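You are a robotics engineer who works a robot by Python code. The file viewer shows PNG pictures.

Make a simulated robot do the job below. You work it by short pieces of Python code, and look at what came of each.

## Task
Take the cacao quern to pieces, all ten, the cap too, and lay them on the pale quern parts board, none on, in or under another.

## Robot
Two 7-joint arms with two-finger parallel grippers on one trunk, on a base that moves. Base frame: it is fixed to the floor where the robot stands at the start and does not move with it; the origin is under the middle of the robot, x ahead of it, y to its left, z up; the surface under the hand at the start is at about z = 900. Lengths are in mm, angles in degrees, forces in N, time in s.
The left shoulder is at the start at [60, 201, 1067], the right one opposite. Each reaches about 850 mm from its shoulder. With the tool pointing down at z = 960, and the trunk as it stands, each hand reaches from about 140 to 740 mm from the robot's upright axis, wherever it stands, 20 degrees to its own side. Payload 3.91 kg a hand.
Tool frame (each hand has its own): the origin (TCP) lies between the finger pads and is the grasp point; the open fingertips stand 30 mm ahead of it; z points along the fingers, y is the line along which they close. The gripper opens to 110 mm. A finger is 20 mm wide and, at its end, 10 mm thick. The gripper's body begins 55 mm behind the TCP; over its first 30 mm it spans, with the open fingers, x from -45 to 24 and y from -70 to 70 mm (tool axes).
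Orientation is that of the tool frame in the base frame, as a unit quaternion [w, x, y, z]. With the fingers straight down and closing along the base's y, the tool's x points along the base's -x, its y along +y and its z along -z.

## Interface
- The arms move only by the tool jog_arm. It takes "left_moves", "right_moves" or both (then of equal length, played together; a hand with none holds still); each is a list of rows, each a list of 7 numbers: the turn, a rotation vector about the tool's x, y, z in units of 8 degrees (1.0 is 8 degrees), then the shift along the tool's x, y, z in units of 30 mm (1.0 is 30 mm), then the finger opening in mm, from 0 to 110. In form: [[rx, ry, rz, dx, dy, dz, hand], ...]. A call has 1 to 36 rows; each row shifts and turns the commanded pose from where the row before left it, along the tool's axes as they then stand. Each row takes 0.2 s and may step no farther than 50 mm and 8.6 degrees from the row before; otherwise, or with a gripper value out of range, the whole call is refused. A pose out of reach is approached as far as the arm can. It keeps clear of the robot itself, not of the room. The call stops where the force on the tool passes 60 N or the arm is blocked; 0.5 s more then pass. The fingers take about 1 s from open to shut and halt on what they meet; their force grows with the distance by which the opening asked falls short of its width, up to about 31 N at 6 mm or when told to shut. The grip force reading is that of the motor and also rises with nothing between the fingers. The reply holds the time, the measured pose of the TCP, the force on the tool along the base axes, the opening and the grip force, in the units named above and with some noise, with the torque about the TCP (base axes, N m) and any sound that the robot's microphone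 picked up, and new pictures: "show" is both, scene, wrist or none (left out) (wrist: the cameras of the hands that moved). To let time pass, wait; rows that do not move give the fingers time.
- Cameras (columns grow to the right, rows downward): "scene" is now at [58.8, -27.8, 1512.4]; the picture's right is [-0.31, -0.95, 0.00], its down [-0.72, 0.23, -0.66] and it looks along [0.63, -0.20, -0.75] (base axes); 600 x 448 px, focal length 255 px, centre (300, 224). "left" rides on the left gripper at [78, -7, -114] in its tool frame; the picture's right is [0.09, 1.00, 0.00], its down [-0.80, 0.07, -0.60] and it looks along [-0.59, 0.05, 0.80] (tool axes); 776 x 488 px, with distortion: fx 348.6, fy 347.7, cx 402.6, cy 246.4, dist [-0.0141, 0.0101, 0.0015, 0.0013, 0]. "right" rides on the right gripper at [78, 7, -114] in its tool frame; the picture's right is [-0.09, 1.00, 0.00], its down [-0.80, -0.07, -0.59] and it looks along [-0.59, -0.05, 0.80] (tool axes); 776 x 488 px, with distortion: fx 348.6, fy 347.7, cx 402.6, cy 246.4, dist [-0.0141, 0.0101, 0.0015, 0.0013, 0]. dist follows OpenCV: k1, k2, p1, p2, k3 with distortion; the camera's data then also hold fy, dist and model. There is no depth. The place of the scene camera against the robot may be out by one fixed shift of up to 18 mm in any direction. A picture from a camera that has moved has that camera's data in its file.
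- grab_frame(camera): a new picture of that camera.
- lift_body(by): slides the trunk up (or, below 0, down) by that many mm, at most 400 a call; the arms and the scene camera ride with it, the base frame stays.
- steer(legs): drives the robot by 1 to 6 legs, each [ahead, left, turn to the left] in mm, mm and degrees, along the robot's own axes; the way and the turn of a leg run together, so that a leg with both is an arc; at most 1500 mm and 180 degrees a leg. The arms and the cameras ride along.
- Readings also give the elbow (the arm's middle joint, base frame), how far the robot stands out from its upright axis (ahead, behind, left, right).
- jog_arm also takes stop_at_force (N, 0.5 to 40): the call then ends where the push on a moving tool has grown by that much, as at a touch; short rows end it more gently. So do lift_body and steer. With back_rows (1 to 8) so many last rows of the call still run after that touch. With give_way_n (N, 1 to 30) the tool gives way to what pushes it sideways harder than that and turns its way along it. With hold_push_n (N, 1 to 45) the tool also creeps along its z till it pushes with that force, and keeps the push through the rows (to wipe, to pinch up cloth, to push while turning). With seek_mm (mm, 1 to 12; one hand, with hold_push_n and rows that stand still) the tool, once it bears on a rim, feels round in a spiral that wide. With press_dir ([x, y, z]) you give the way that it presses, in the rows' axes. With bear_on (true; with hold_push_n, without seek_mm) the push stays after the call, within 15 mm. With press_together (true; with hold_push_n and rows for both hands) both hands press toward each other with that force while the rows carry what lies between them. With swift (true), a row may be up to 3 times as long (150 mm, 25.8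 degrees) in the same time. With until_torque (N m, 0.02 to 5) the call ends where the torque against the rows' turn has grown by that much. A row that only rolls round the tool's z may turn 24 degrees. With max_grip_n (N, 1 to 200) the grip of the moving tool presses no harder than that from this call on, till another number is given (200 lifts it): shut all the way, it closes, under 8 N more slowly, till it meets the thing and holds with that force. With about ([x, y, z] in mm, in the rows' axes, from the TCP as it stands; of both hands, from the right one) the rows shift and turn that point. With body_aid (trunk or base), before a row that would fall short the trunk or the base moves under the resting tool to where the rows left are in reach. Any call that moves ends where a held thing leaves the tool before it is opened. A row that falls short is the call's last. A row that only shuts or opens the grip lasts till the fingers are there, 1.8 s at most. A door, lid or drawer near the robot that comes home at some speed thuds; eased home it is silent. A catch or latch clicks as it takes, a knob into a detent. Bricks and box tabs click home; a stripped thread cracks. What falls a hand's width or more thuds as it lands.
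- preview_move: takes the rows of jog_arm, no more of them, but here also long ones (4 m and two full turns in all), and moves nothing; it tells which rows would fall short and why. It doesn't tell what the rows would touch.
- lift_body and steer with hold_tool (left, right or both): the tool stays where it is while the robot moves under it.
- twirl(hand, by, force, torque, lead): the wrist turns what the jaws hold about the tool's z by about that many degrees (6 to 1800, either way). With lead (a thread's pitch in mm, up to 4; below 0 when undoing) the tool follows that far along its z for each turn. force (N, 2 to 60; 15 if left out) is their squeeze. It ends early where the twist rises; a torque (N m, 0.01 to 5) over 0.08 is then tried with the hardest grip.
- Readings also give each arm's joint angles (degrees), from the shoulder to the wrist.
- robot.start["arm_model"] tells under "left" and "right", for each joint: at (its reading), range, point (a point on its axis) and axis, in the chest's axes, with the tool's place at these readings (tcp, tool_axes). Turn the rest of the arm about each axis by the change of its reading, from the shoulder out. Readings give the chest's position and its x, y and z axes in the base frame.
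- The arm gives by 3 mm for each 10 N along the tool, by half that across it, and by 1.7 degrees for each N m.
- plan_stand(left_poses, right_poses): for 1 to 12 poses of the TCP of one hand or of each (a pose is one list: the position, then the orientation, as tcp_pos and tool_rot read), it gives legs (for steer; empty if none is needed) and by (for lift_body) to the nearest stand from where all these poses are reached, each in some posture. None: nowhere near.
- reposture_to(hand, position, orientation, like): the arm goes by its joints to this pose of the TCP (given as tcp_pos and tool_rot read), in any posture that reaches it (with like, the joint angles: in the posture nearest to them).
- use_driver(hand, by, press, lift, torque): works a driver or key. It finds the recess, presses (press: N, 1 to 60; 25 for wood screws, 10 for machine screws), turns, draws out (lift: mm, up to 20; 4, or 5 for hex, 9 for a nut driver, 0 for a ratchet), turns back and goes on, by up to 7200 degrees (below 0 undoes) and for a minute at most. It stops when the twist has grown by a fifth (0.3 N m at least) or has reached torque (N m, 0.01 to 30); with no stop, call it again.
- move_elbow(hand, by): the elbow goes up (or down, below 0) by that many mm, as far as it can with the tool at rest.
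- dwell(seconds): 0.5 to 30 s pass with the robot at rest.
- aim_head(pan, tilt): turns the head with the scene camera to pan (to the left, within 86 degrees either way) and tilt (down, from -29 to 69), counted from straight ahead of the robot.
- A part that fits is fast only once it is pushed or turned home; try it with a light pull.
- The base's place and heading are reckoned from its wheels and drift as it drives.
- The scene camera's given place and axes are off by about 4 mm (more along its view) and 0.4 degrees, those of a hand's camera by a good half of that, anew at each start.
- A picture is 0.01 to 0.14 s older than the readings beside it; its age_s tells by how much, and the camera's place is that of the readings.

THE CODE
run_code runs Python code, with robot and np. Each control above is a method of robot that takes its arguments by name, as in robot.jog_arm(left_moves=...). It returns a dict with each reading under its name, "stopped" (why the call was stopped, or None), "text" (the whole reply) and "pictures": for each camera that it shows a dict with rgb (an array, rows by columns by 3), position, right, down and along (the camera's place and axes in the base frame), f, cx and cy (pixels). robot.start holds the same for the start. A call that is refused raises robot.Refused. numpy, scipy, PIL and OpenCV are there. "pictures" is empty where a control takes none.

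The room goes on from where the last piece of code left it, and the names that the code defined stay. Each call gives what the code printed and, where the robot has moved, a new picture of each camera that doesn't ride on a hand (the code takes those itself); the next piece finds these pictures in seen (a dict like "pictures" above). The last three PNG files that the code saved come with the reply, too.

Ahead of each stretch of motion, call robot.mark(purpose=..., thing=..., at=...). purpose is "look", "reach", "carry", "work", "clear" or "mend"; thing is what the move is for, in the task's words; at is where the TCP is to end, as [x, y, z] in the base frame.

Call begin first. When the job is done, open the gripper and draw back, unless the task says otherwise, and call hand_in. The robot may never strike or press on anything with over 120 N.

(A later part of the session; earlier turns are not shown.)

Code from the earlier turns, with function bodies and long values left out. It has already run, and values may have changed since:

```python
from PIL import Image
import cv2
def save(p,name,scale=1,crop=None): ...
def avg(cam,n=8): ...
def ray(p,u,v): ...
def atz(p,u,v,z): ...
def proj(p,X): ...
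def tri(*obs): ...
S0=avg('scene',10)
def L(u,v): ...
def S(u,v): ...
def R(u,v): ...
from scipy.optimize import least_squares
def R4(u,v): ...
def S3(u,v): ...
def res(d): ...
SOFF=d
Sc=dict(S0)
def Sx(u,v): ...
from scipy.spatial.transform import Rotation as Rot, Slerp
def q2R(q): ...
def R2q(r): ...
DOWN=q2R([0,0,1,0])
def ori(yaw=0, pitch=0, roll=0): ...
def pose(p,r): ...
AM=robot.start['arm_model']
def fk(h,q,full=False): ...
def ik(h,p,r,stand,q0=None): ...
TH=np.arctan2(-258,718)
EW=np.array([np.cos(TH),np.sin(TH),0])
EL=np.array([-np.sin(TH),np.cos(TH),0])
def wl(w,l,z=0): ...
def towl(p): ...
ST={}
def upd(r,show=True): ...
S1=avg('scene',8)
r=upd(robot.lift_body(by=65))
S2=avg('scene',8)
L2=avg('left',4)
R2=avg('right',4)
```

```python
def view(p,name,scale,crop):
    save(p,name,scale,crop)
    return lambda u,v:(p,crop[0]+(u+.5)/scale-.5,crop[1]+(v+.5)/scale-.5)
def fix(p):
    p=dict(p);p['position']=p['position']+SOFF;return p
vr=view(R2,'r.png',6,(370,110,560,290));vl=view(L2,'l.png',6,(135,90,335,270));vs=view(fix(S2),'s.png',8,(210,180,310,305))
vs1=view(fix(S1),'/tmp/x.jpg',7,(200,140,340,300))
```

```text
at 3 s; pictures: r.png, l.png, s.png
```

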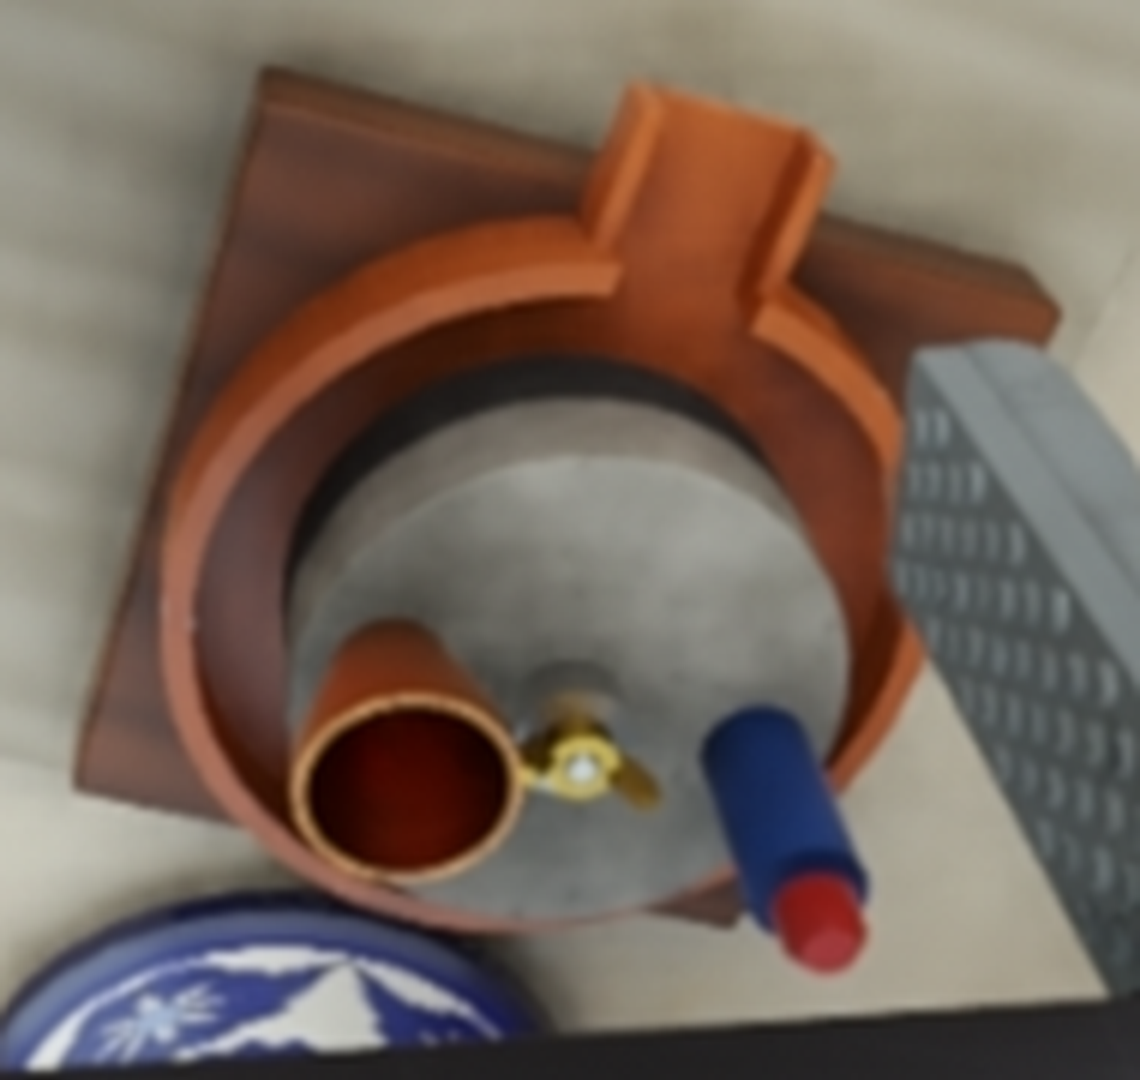

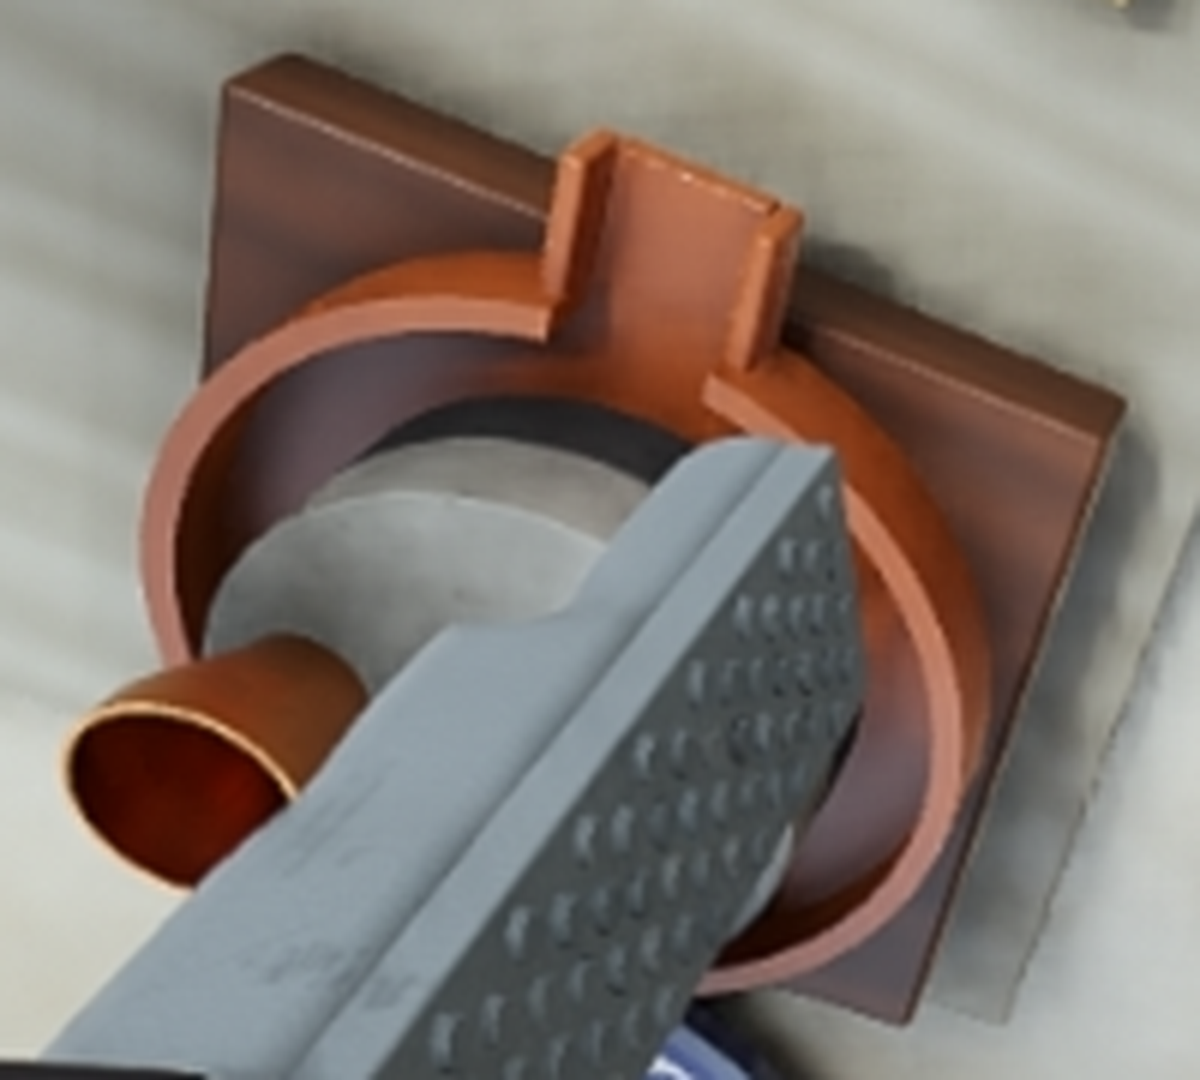

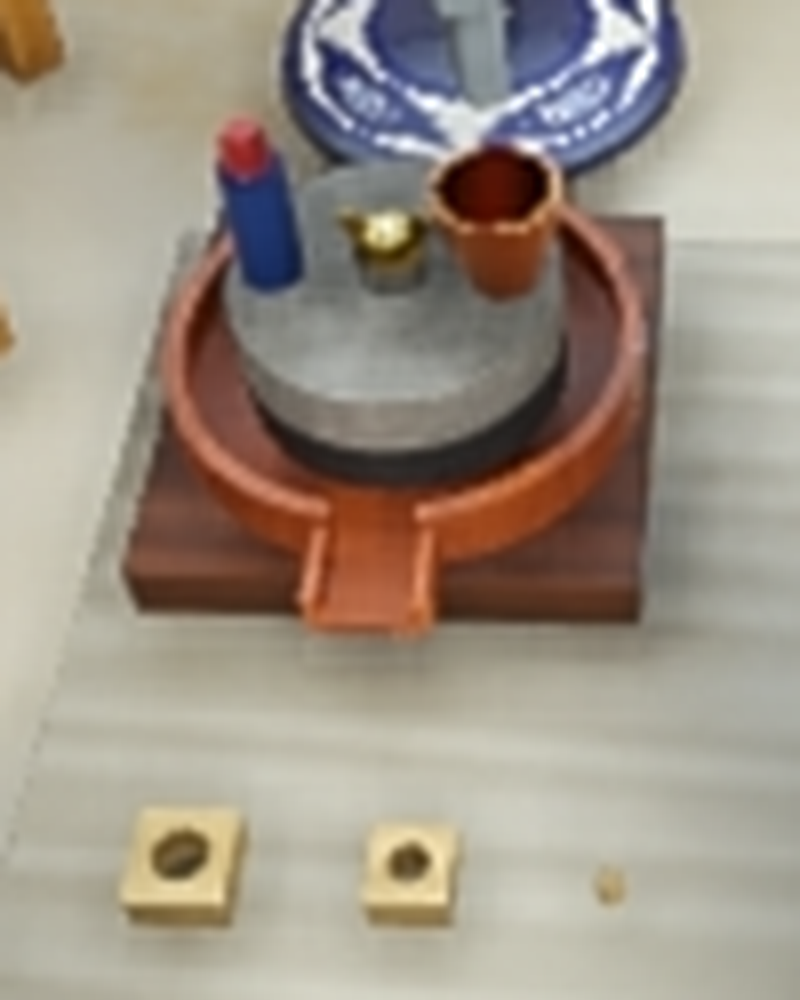

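```python
def fitc(obs,x0,fixed={}):
    x0=np.array(x0,float);free=[i for i in range(4) if i not in fixed]
    def full(x):
        y=x0.copy();y[free]=x
        for i,v in fixed.items(): y[i]=v
        return y
    rays=[ray(*o) for o in obs]
    def f(x):
        c=full(x);return [np.linalg.norm((o+d*(c[2]-o[2])/d[2])[:2]-c[:2])-c[3] for o,d in rays]
    s=least_squares(f,x0[free]);return full(s.x).round(1),round(float(np.sqrt(np.mean(s.fun**2))),2)
def O(v,pts): return [v(*p) for p in pts]
print('hopper',fitc(O(vr,[(292,790),(410,690),(523,780),(408,882),(325,722),(490,715),(490,850),(328,857)])+O(vl,[(60,765),(130,701),(220,722),(280,772),(105,850),(170,888)]),[680,-33,1080,25]))
print('tray',fitc(O(vr,[(162,600),(200,460),(300,355),(450,280),(580,262),(200,770),(300,870),(500,930),(850,365)])+O(vl,[(140,550),(190,405),(300,322),(450,297),(962,760),(915,570),(900,905),(760,990)]),[700,6,970,95]))
print('top stone',fitc(O(vr,[(590,456),(450,485),(750,500),(830,590),(850,680),(700,880),(520,915),(340,570)])+O(vl,[(210,610),(290,520),(420,491),(560,520)]),[700,6,1008,62]))
print('base',tri(vr(262,100),vl(228,85)),tri(vr(1060,315),vl(1103,440)),tri(vr(265,68),vl(297,54)),tri(vr(1022,266),vl(1127,402)))
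print('cap',tri(vr(828,945),vs(240,133),vs1(255,272),Sx(190,230)),'spindle',tri(vr(581,769),vs(386,229),vs1(389,368),Sx(392,362)))
print('hopper c',tri(vr(408,786),vs(497,187),Sx(522,302)))
def Lf(p,u,v): return (p,(u+.5)/1.5-.5,(v+.5)/1.5-.5)
print(tri(Lf(L2,469,106),Lf(R2,834,104)),tri(Lf(L2,372,61),Lf(R2,745,76)),tri(Lf(L2,287,16),Lf(R2,662,51)),tri(Lf(L2,572,73),Lf(R2,934,51)))
```

```text
hopper (array([ 677.4,  -34.9, 1059.6,   24. ]), 1.0)
tray (array([695. ,   5.4, 973.3,  95.3]), 1.39)
top stone (array([ 692.6,    5.2, 1008.4,   63.5]), 0.68)
base (array([568.7, -54.7, 942.3]), [0.2, 0.2]) (array([637. , 131.4, 939.1]), [0.1, 0.1]) (array([569.1, -53.4, 915.3]), [0.4, 0.4]) (array([637.7, 131.7, 909.7]), [1.1, 1.1])
cap (array([ 709.8,   50.5, 1081.1]), [2.0, 1.2, 0.8, 0.9]) spindle (array([ 693.4,    6.6, 1034.4]), [2.0, 0.4, 0.5, 1.0])
hopper c (array([ 674.5,  -34.2, 1061.6]), [0.8, 0.4, 0.5])
(array([516.3, 128.3, 929.8]), [0.6, 0.6]) (array([488.8,  52.4, 931.9]), [0.4, 0.4]) (array([465.3, -13.2, 922. ]), [1.3, 1.3]) (array([487.2, 213.1, 906.1]), [0.9, 0.9])
at 3 s; pictures: none, as the robot has not moved
```

```python
from scipy.ndimage import gaussian_filter1d
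CMD={h:dict(p=np.array(ST[h+'_tcp_pos']),r=q2R(ST[h+'_tool_rot']),o=110.) for h in ['left','right']}
def sync(h):
    CMD[h]['p']=np.array(ST[h+'_tcp_pos'],float);CMD[h]['r']=q2R(ST[h+'_tool_rot'])
def dense(h,wps,step,rstep,blend):
    # wps: (pos, rot or None, opening or None[, step])
    p,r,o=CMD[h]['p'],CMD[h]['r'],CMD[h]['o'];D=[np.r_[p,r.as_quat(),o]]
    for w in wps:
        p1=np.array(w[0],float);r1=w[1] if len(w)>1 and w[1] is not None else r;o1=w[2] if len(w)>2 and w[2] is not None else o
        st=w[3] if len(w)>3 else step
        n=max(np.linalg.norm(p1-p)/st,np.degrees((r.inv()*r1).magnitude())/rstep,0.3);k=int(np.ceil(n*20))
        sl=Slerp([0,1],Rot.concatenate([r,r1]))
        for t in np.linspace(0,1,k+1)[1:]:
            q=sl(t).as_quat()
            if q@D[-1][3:7]<0:q=-q
            D.append(np.r_[p+(p1-p)*t,q,o+(o1-o)*t])
        p,r,o=p1,r1,o1
    D=np.array(D);s=blend*20;pad=int(2*s+.5)
    E=np.r_[np.repeat(D[:1],pad,0),D,np.repeat(D[-1:],pad,0)]
    if s>0:E=gaussian_filter1d(E,s,axis=0,mode='nearest',truncate=2)
    E[0]=D[0];E[-1]=D[-1]
    return E
def torows(E,n):
    idx=np.linspace(0,len(E)-1,n+1);F=np.stack([np.interp(idx,np.arange(len(E)),E[:,j]) for j in range(8)],1);rows=[]
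    for a,b in zip(F[:-1],F[1:]):
        ra,rb=Rot.from_quat(a[3:7]),Rot.from_quat(b[3:7])
        rows.append([float(x) for x in np.r_[np.degrees((ra.inv()*rb).as_rotvec())/8,ra.inv().apply(b[:3]-a[:3])/30,np.clip(b[7],0,110)]])
    return rows
def brief(r,hs):
    print('t',r.get('t'),'stopped:',r['stopped'],[l for l in r['text'].split('\n') if not any(l.startswith(s) for s in('left_','right_','t:','trunk','robot x','stands','chest','head'))])
    for h in hs:
        e=(q2R(r[h+'_tool_rot'])*DOWN.inv()).as_euler('ZYX',degrees=True).round(1)
        print(' ',h,r[h+'_tcp_pos'],'ypr',e*[1,-1,1],'F',r[h+'_ft_force'],'T',r[h+'_torque'],'open',r[h+'_opening'],'grip',r[h+'_finger_force'],'q',r[h+'_joint angles'],'chestz',r['chest position'][2])
def go(left=None,right=None,step=38,rstep=7.5,blend=0.5,preview=False,hold=0,**kw):
    W={h:w for h,w in(('left',left),('right',right)) if w is not None}
    Es={h:dense(h,w,step,rstep,blend) for h,w in W.items()}
    n=max(int(np.ceil((len(E)-1)/20)) for E in Es.values())
    A={h+'_moves':torows(E,n)+[[0,0,0,0,0,0,float(E[-1,7])]]*hold for h,E in Es.items()}
    if preview:
        print(n,'rows:',robot.preview_move(**A)['text']);return
    r=upd(robot.jog_arm(**A,**kw),False)
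    for h,E in Es.items():
        CMD[h].update(p=E[-1,:3].copy(),r=Rot.from_quat(E[-1,3:7]),o=float(E[-1,7]))
        if r['stopped']: sync(h)
    brief(r,W);return r
def grip(h,o,n=1,**kw):
    r=upd(robot.jog_arm(**{h+'_moves':[[0,0,0,0,0,0,o]]*n},**kw),False);CMD[h]['o']=float(o);brief(r,[h]);return r
HOP=np.array([677,-35.])
go(right=[([*HOP,1125],ori(35),72),([*HOP,1062],),([*HOP,1120],),([516,128,1020],)],preview=True)
robot.mark(purpose='reach',thing='hopper of the quern',at=[677,-35,1062])
go(right=[([*HOP,1150],ori(35),72),([*HOP,1112],)])
R3=avg('right',3);save(R3,'r.png',1.5)
```

```text
19 rows: every row is in reach
t 6.1 stopped: None ["right joints allow a turn about the tool's z of: [210.0, -170.0]"]
  right [676.0, -35.3, 1113.4] ypr [35.1 -0.   0. ] F [0.1, -1.0, 0.8] T [0.03, -0.02, 0.01] open 72.9 grip 0.1 q [-10.8, 46.7, 6.8, 58.5, -24.6, 81.5, -14.3] chestz 1131.9
at 6 s; pictures: scene, r.png
```

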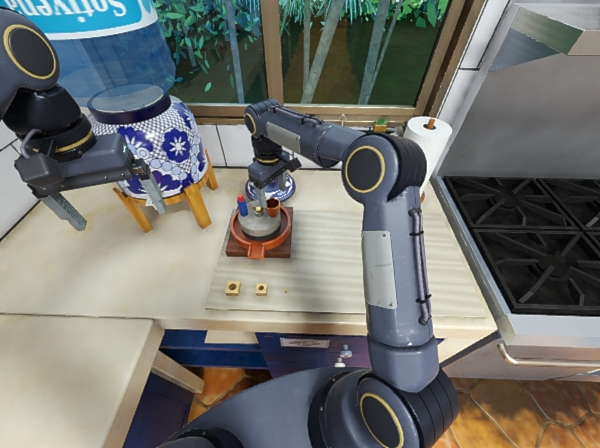

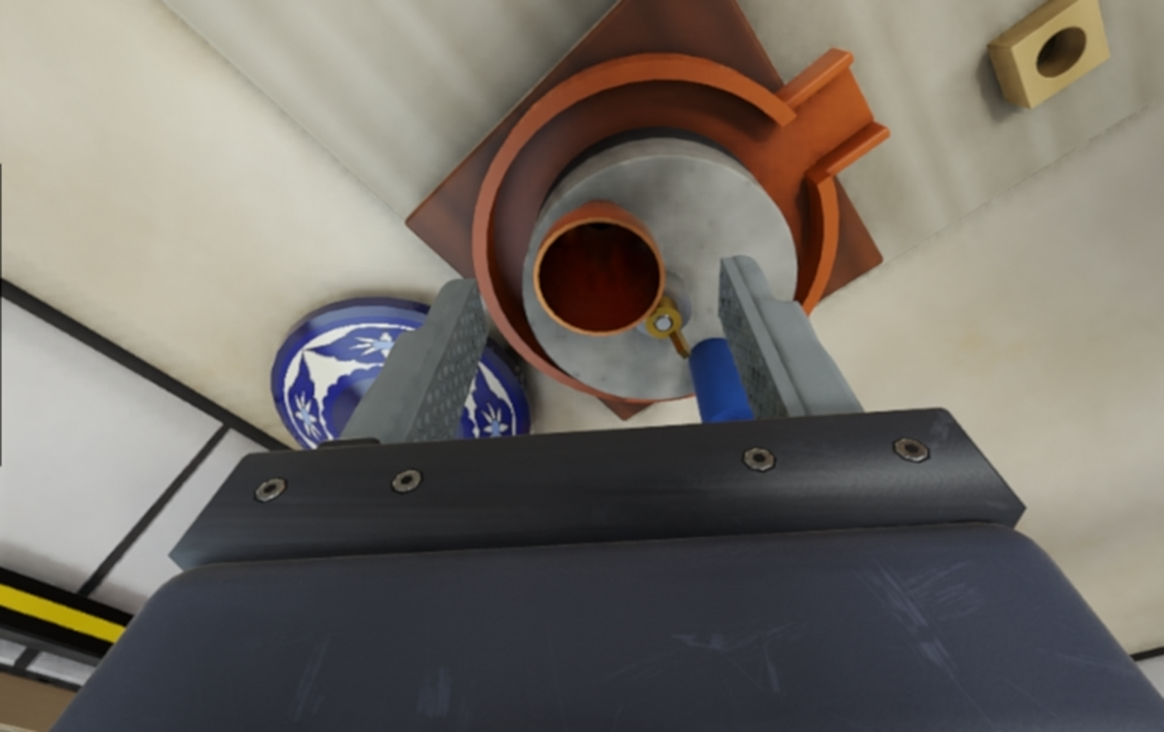

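```python
def toolpts(h,pts):
    return np.array(ST[h+'_tcp_pos'])+q2R(ST[h+'_tool_rot']).apply(np.array(pts,float))
def circ(c,z,r,n=60):
    a=np.linspace(0,2*np.pi,n);return np.c_[c[0]+r*np.cos(a),c[1]+r*np.sin(a),np.full(n,z)]
def over(p,name,scale,crop,sets):
    v=view(p,name,scale,crop);im=np.array(Image.open(name))
    for X in sets:
        for u,w in proj(p,X):
            cv2.circle(im,(int((u-crop[0]+.5)*scale),int((w-crop[1]+.5)*scale)),2,(0,255,0),-1)
    Image.fromarray(im).save(name);return v
def tips(h):
    o=ST[h+'_opening']/2;return toolpts(h,[[x,y,30] for x in(-10,0,10) for y in(-o,o)])
v3=over(R3,'r.png',4,(280,70,560,300),[tips('right'),circ(HOP,1060,24),circ([693.5,5.5],1008,63)])
hobs=O(vr,[(292,790),(410,690),(523,780),(408,882),(325,722),(490,715),(490,850),(328,857)])+O(vl,[(60,765),(130,701),(220,722),(280,772),(105,850),(170,888)])
print(fitc(hobs+[Lf(R3,*p) for p in[(534,278),(600,217),(666,274),(601,336)]],[680,-33,1080,25]))
print(tri(vr(581,769),Lf(R3,663,323)),tri(vr(408,786),Lf(R3,600,276)),tri(Lf(R2,834,104),Lf(R3,1061,52)))
```

```text
(array([ 678.5,  -34.4, 1059.2,   23.9]), 1.55)
(array([ 695.4,    6.2, 1032.6]), [1.7, 1.7]) (array([ 681.3,  -33.3, 1053.1]), [1.4, 1.4]) (array([517.7, 129.7, 929.6]), [1.4, 1.4])
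at 6 s; pictures: r.png
```

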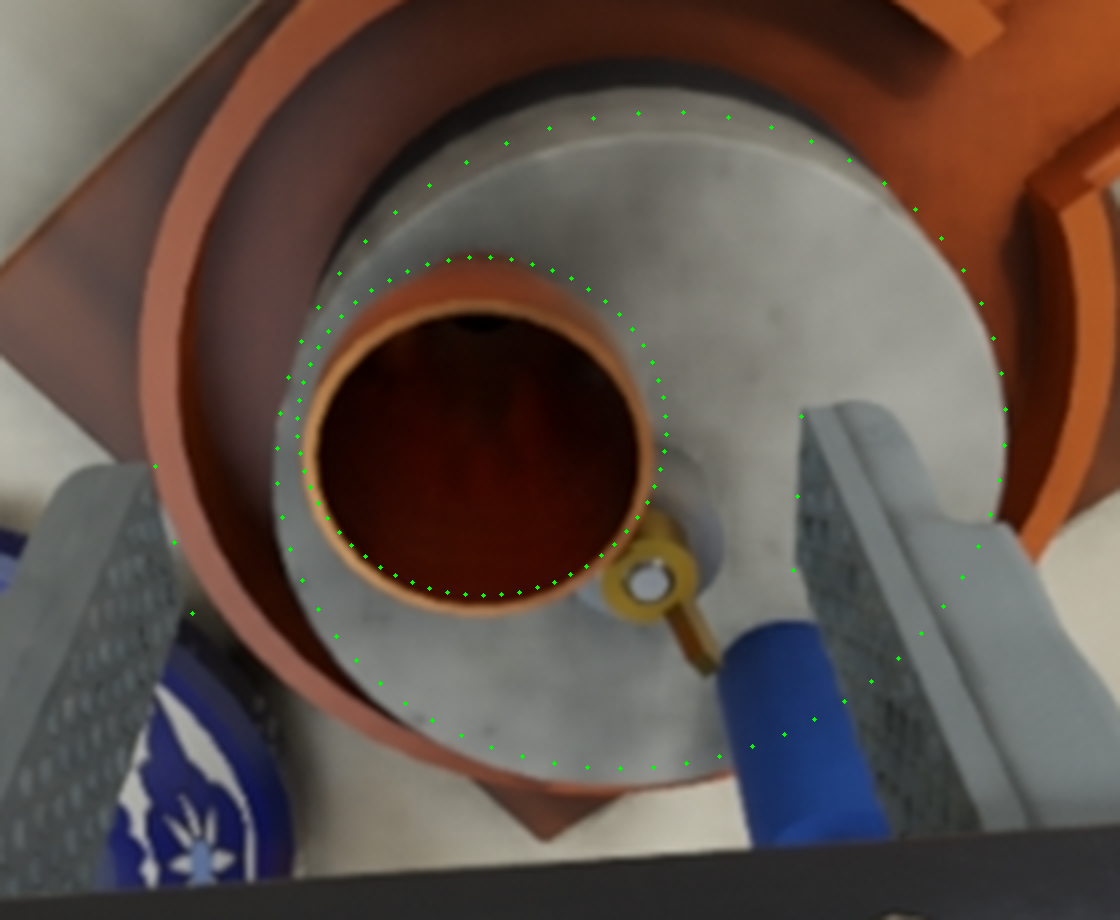

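```python
print(fitc(O(v3,[(303,458),(478,298),(656,450),(482,617),(350,345),(600,340),(606,570),(355,572)]),[680,-33,1057,24],{2:1057}))
HOP=np.array([679.5,-33.7])
go(right=[([*HOP,1066],None,62)],step=25)
grip('right',30,max_grip_n=15)
R4_=avg('right',2);save(R4_,'r.png',1.5)
```

```text
(array([ 682.2,  -32.3, 1057. ,   23.8]), 0.11)
t 7.2 stopped: None ["right joints allow a turn about the tool's z of: [220.0, -170.0]"]
  right [678.5, -35.9, 1067.4] ypr [35.1 -0.1  0. ] F [-0.2, -0.1, 0.0] T [0.04, -0.02, 0.01] open 62.9 grip 0.1 q [-9.4, 49.4, 6.1, 61.8, -25.1, 75.4, -13.7] chestz 1131.9
t 8.3 stopped: None ["right joints allow a turn about the tool's z of: [220.0, -170.0]"]
  right [678.3, -35.6, 1067.9] ypr [35.2 -0.1 -0.1] F [-0.9, -0.5, 2.6] T [0.01, -0.02, -0.02] open 46.8 grip 11.8 q [-9.5, 49.4, 6.1, 61.7, -25.0, 75.6, -13.7] chestz 1132.0
at 8 s; pictures: scene, r.png
```

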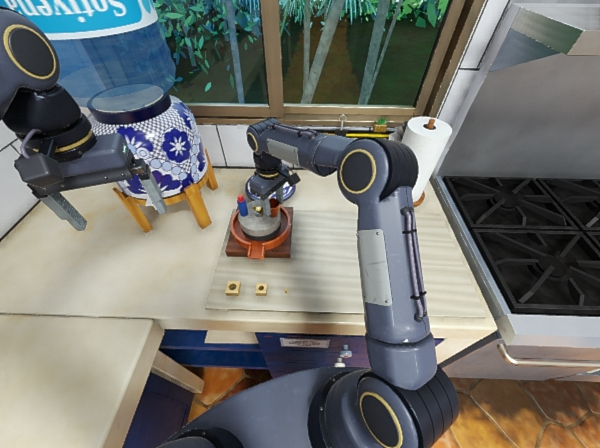

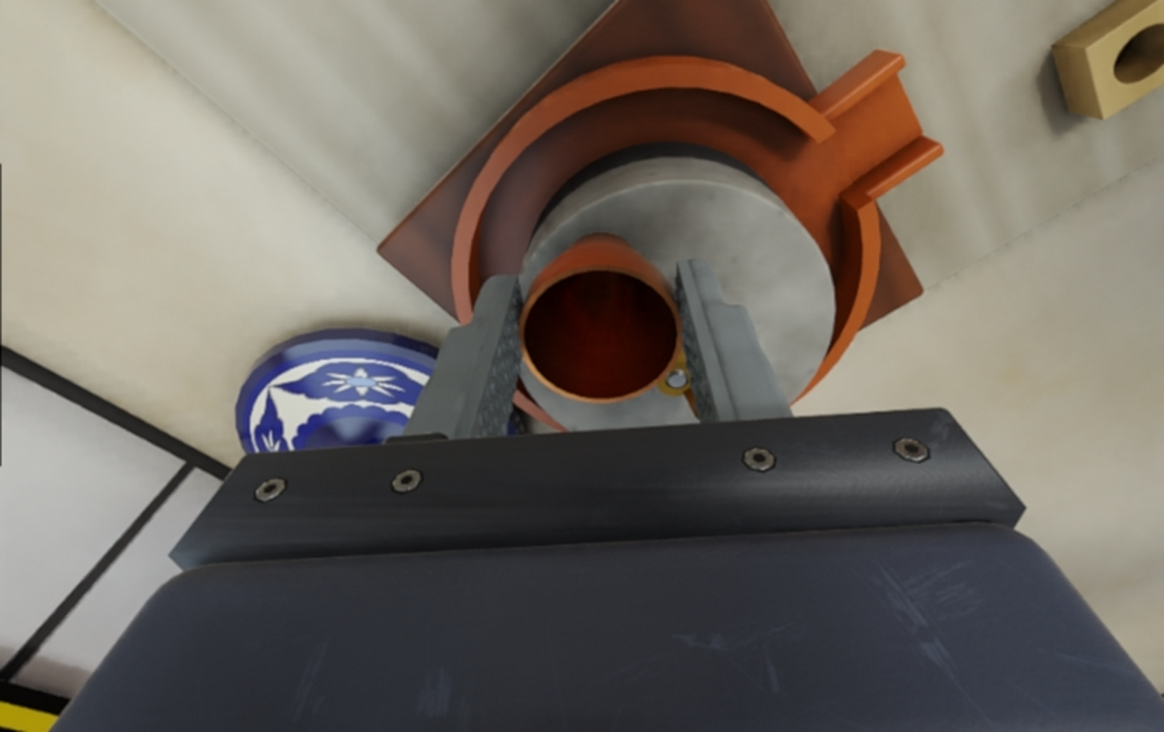

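```python
def up(h,dz): 
    sync(h);return CMD[h]['p']+[0,0,dz]
robot.mark(purpose='carry',thing='hopper of the quern',at=[516,128,990])
go(right=[(up('right',45),)],step=12,stop_at_force=15)
R5=avg('right',2);L5=avg('left',3);S5=fix(avg('scene',6))
save(R5,'r.png',1.5);vl5=view(L5,'l.png',6,(90,140,260,290));vs5=view(S5,'s.png',8,(220,160,310,270))
```

```text
t 10.8 stopped: None ["right joints allow a turn about the tool's z of: [210.0, -170.0]"]
  right [677.2, -34.7, 1112.3] ypr [35.2 -0.3 -0. ] F [0.2, -0.6, -1.0] T [0.03, 0.0, -0.01] open 46.7 grip 14.9 q [-11.1, 47.5, 6.4, 57.2, -24.3, 82.2, -14.6] chestz 1131.9
at 11 s; pictures: scene, r.png, l.png, s.png
```

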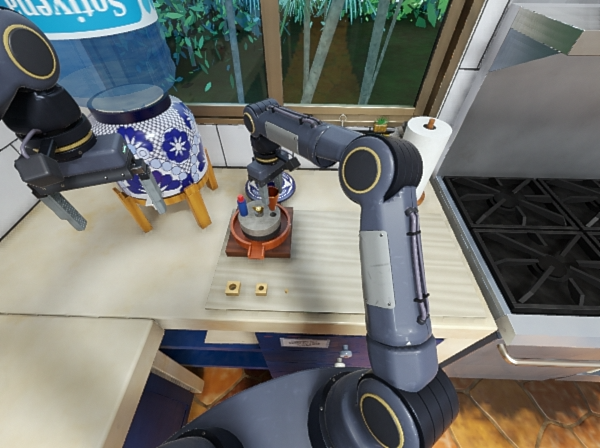

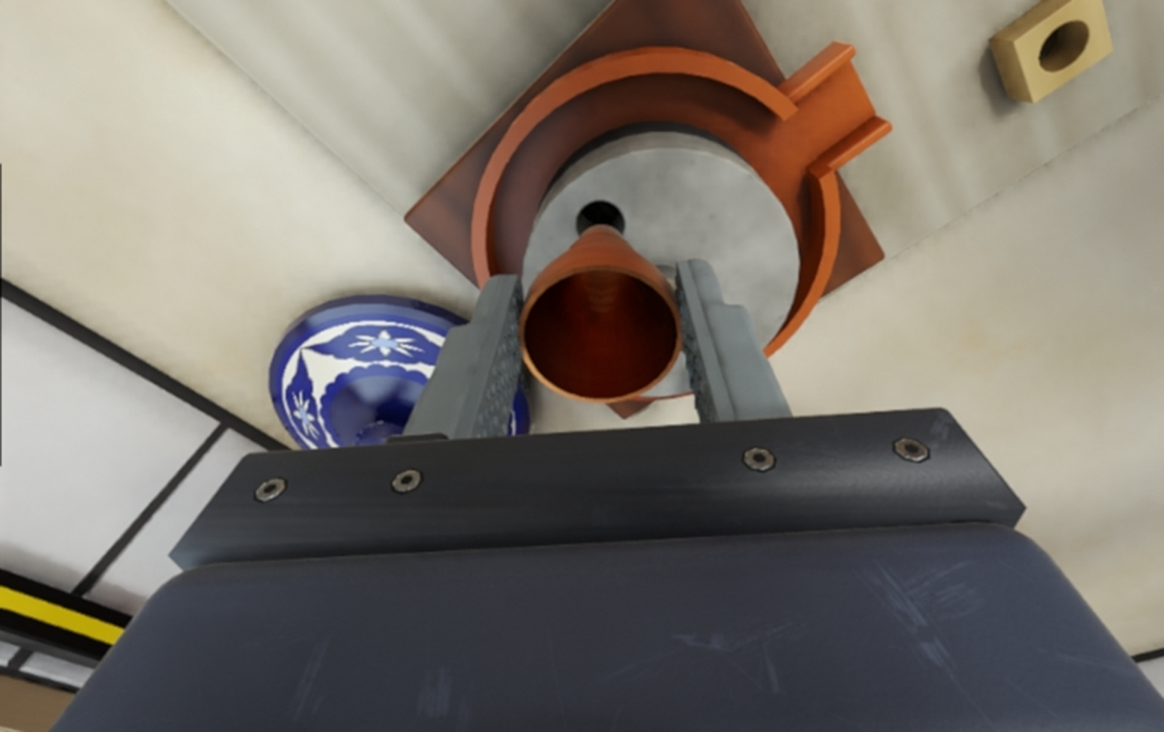

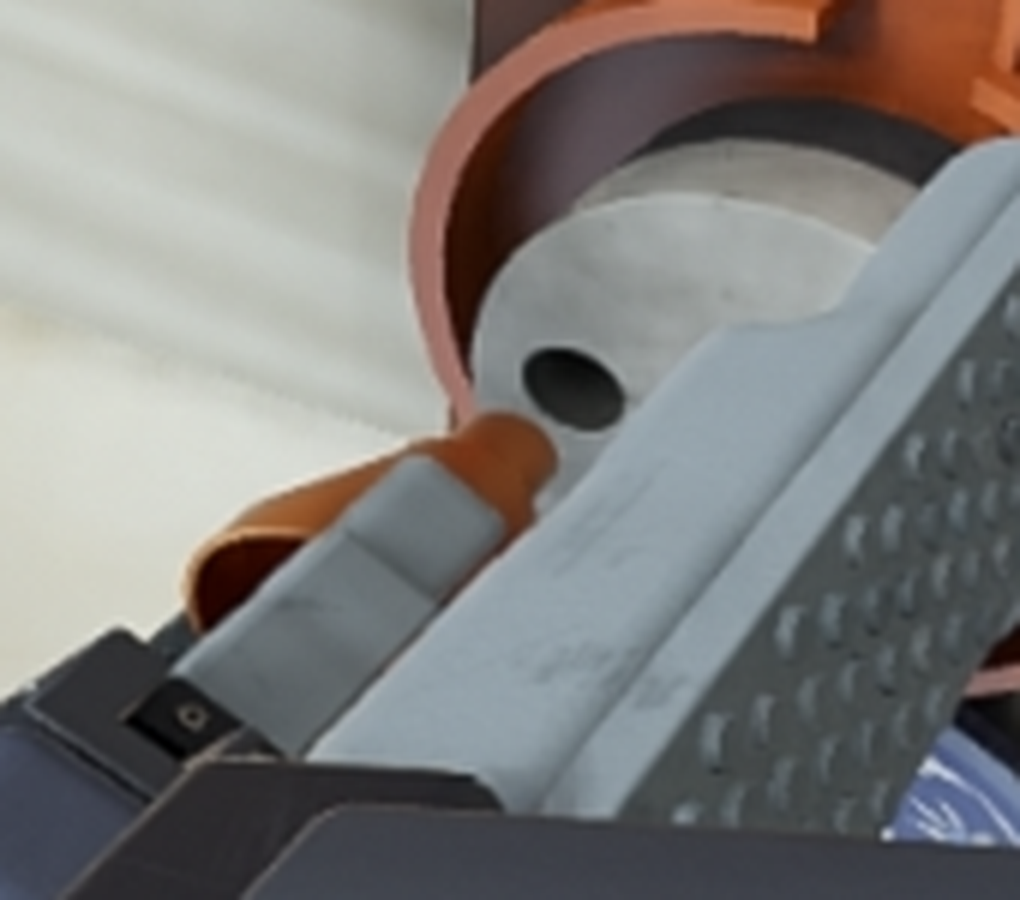

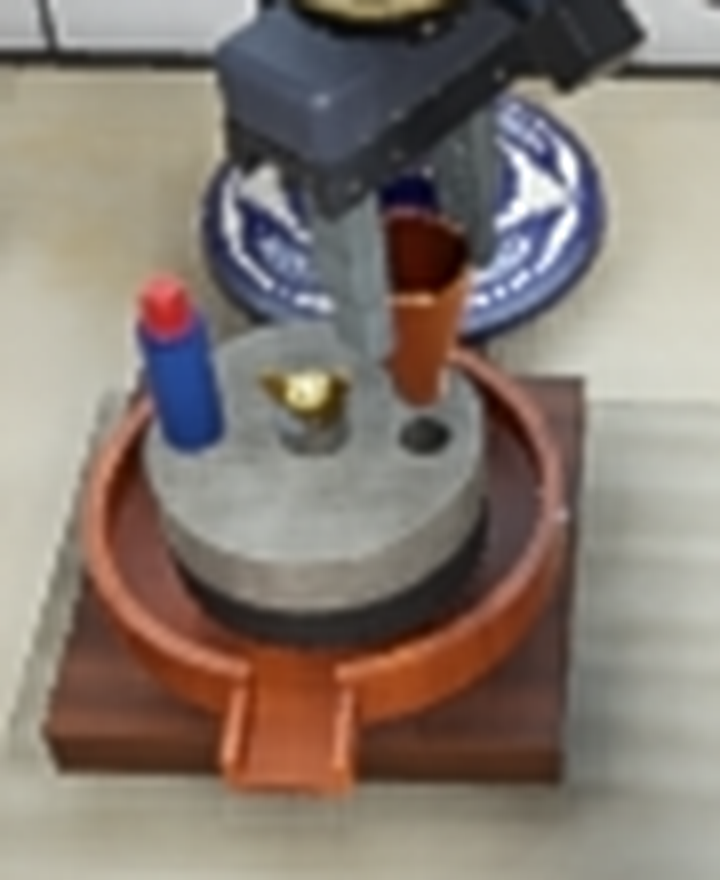

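```python
hole,e=tri(Lf(R5,600.5,218),vl5(573,389));print(hole,e)
T5=(np.array(ST['right_tcp_pos']),q2R(ST['right_tool_rot']))
off=atz(*Lf(R5,600.5,218),hole[2])-T5[0];print(off)
SB=np.array([517.3,129.3,929.6])
sync('right');sync('left')
tgt=SB-off
go(right=[([640,-10,1112],),([tgt[0]+25,tgt[1]-25,1060],),(tgt,)],left=[([500,345,1300],None,60)])
R6=avg('right',3);L6=avg('left',3)
save(R6,'r.png',1.5);save(L6,'l.png',1.5)
```

```text
[ 679.7  -34.5 1012.3] [1.2, 1.2]
[   1.34557722   -0.271914   -100.        ]
t 13.7 stopped: None ["left joints allow a turn about the tool's z of: [180.0, -160.0]", "right joints allow a turn about the tool's z of: [220.0, -210.0]"]
  left [499.9, 344.6, 1302.1] ypr [-0.1 -0.3 -0. ] F [0.8, -0.2, 0.1] T [0.03, -0.02, -0.01] open 60.9 grip 0.1 q [-15.3, 9.4, -2.7, 73.8, -19.4, 101.0, 9.6] chestz 1130.5
  right [518.7, 130.7, 1030.6] ypr [35.2 -0.3 -0. ] F [0.5, -0.1, -0.6] T [0.01, -0.01, -0.01] open 46.7 grip 15.7 q [-30.0, 45.0, 7.2, 91.0, -25.0, 59.2, 16.3] chestz 1130.5
at 14 s; pictures: scene, r.png, l.png
```

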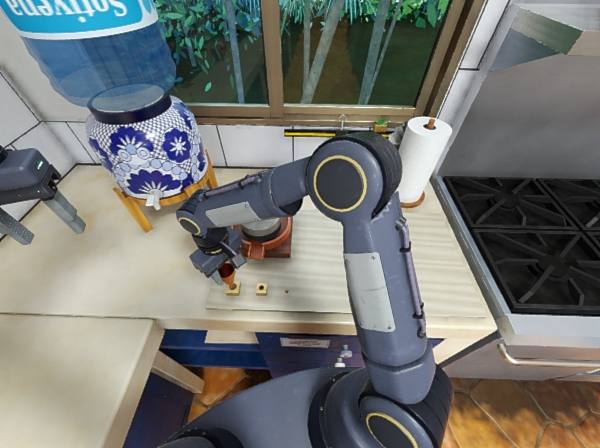

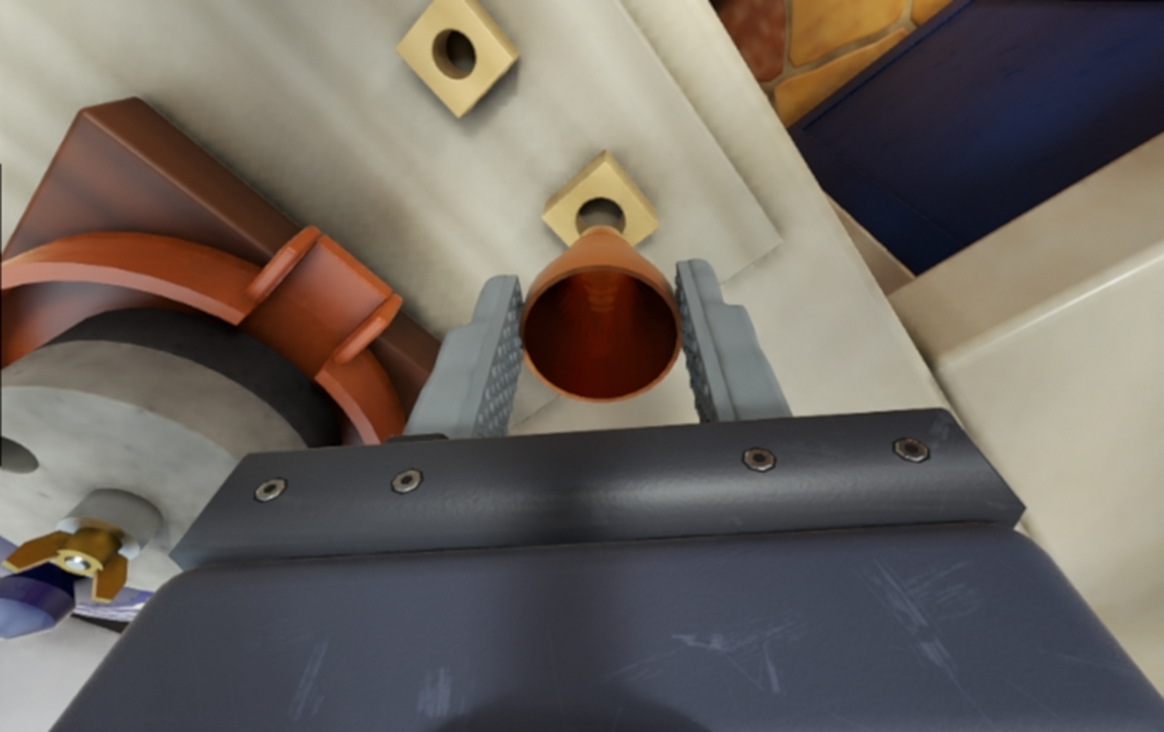

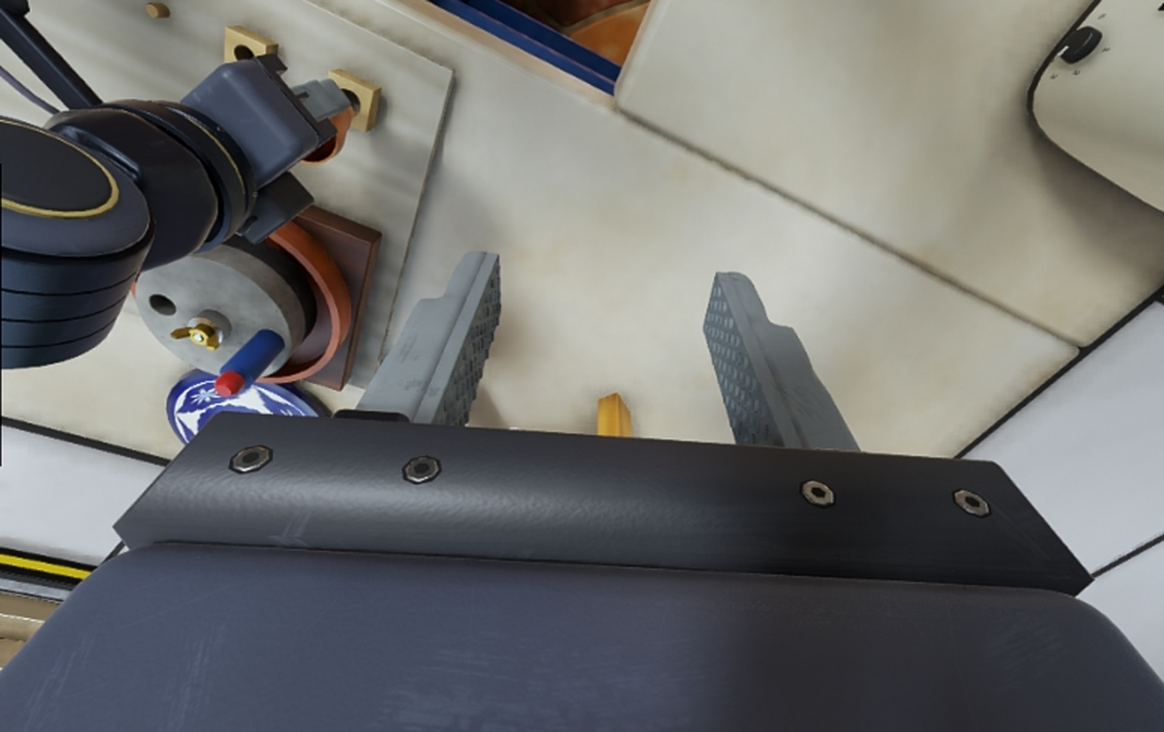

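```python
a=np.hstack([R5['rgb'][110:180,360:440],R6['rgb'][110:180,360:440]]);Image.fromarray(a.astype(np.uint8)).resize((1280,560),Image.LANCZOS).save('a.png')
print('socket',tri(Lf(R5,1064,46),Lf(R6,600,218),Lf(R3,1061,52)))
print('spindle',tri(Lf(R6,78,564),Lf(R3,663,323),Lf(R4_,677,379),Lf(L6,201,336),vr(581,769)))
print('cap',tri(Lf(L6,222,388),vr(828,945)))
print('hole',tri(Lf(L6,162,304),Lf(R5,600.5,218),vl5(573,389)))
print('small',tri(Lf(R6,453.5,54),Lf(L2,372,61),Lf(R2,745,76)))
print(fitc(O(v3,[(680,134),(500,168),(900,230),(1005,420),(640,786),(400,715),(275,500)])+[Lf(R6,*p) for p in[(30,386),(100,392),(170,420),(225,465)]],[694,6,1008,63]))
v6=view(R6,'r.png',7,(0,280,140,430));vl6=view(L6,'l.png',7,(80,140,260,280))
```

```text
socket (array([518. , 130.3, 929.9]), [0.7, 1.4, 0.7])
spindle (array([ 696.5,    6.8, 1030.3]), [1.4, 1.9, 1.2, 0.8, 1.6])
cap (array([ 709.5,   49. , 1081.3]), [1.3, 1.3])
hole (array([ 679.9,  -34.5, 1010.7]), [1.1, 0.9, 1.8])
small (array([489.5,  53.3, 931.4]), [2.1, 1.5, 0.8])
(array([ 697.2,    7.1, 1006. ,   64.2]), 2.04)
at 14 s; pictures: a.png, r.png, l.png
```

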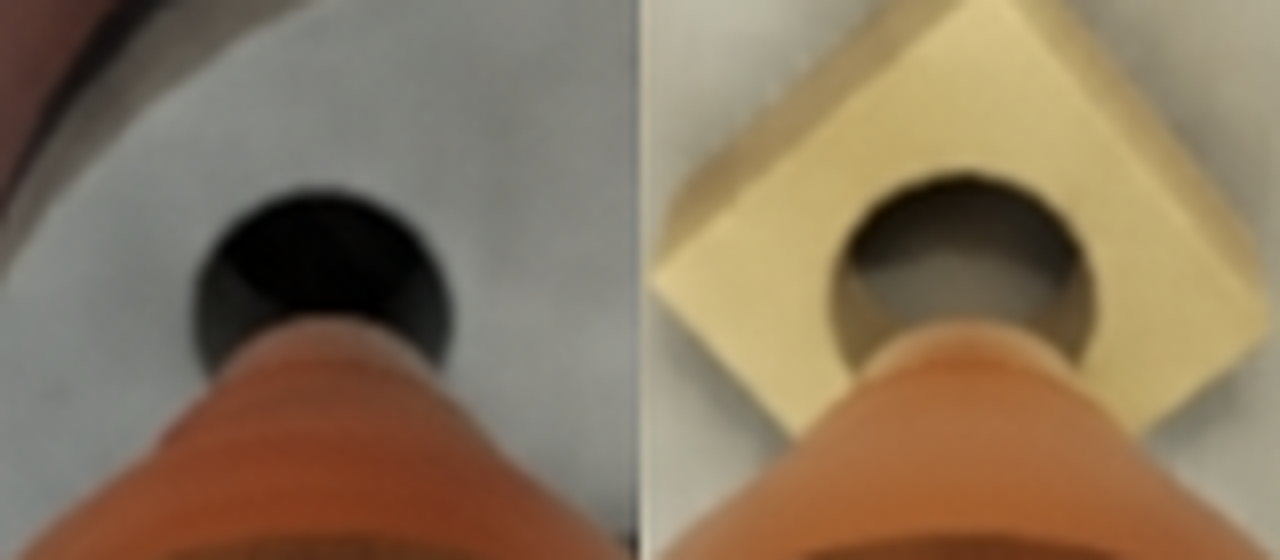

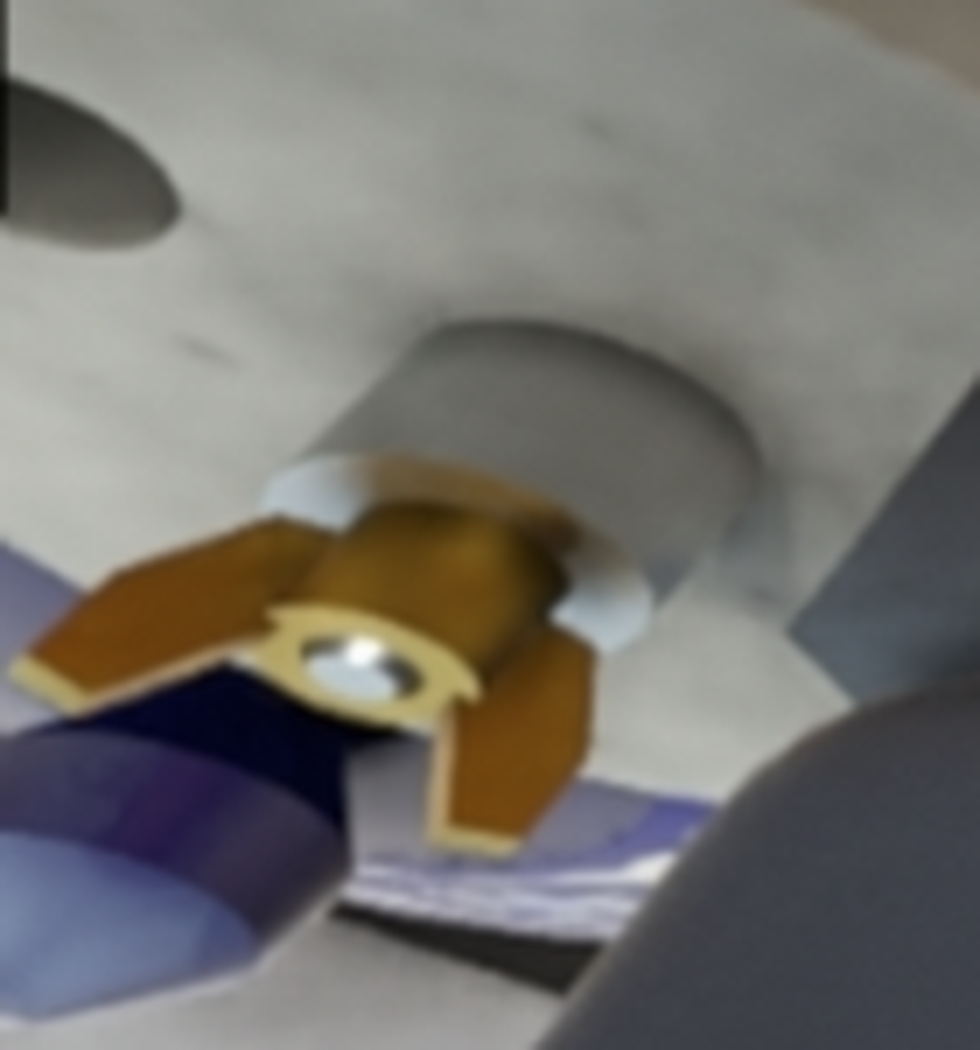

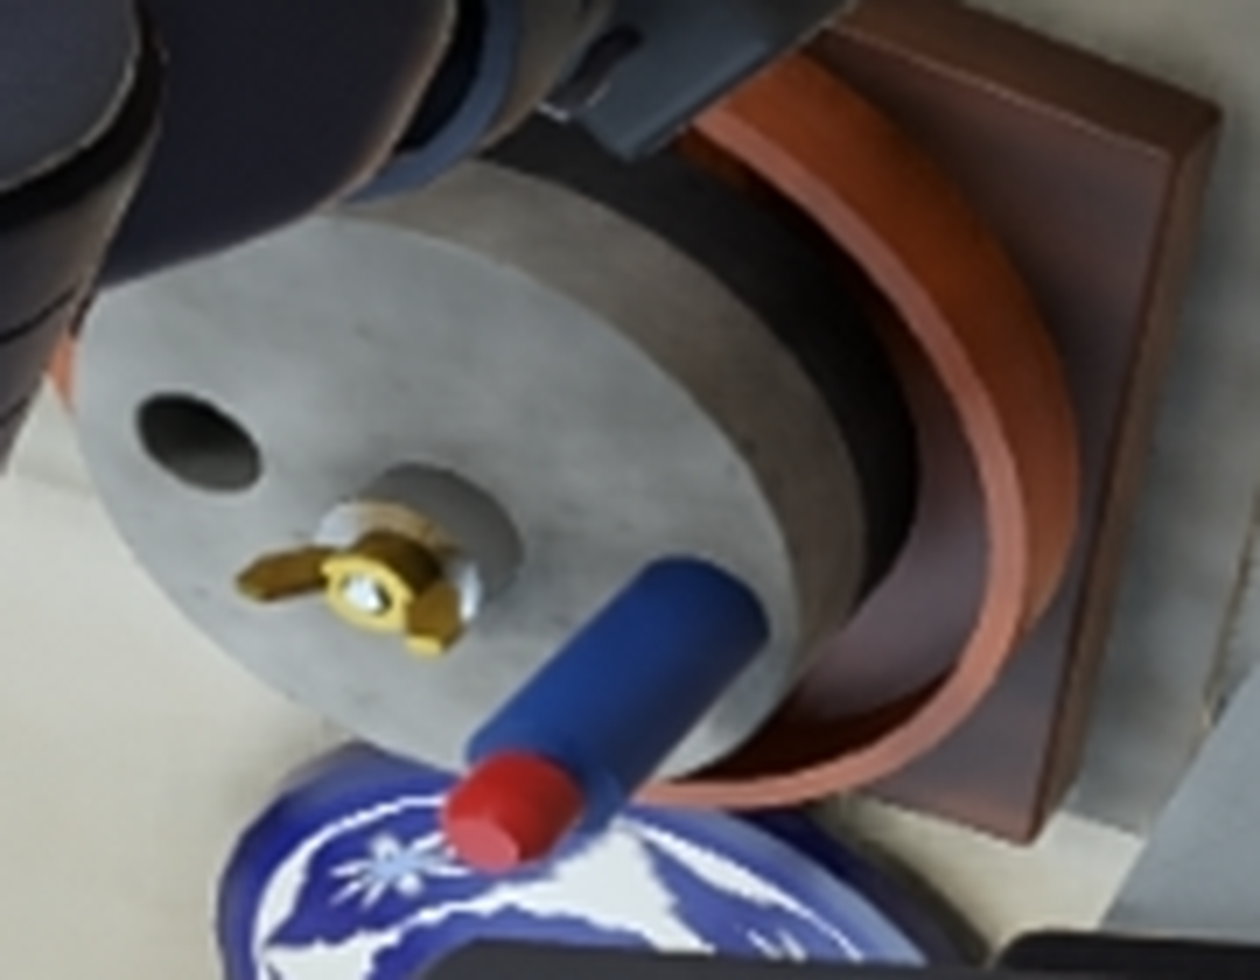

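```python
def rel(h,dx=0,dy=0,dz=0):
    sync(h);return CMD[h]['p']+CMD[h]['r'].apply([dx,dy,dz])
def totool(h,X): return q2R(ST[h+'_tool_rot']).inv().apply(np.array(X)-ST[h+'_tcp_pos']).round(1)
print(totool('right',atz(R6,400,131,929.9)),totool('right',atz(R6,400,149.7,1030.6-77)))
go(right=[(rel('right',2,0,18),)],step=10)
R7=avg('right',3);L7=avg('left',3);S7=fix(avg('scene',6))
v7=view(R7,'r.png',8,(350,110,450,200));vl7=view(L7,'l.png',8,(180,25,280,115));vs7=view(S7,'s.png',10,(200,250,280,310))
```

```text
[ 10.7   0.8 100.7] [ 7.8  0.6 77. ]
t 14.8 stopped: None ["right joints allow a turn about the tool's z of: [220.0, -210.0]"]
  right [515.8, 130.3, 1011.3] ypr [35.  -0.5 -0.1] F [0.2, -0.3, -0.2] T [-0.02, -0.01, -0.01] open 46.7 grip 15.5 q [-29.6, 46.5, 6.6, 92.3, -25.7, 56.4, 16.9] chestz 1130.5
at 15 s; pictures: scene, r.png, l.png, s.png
```

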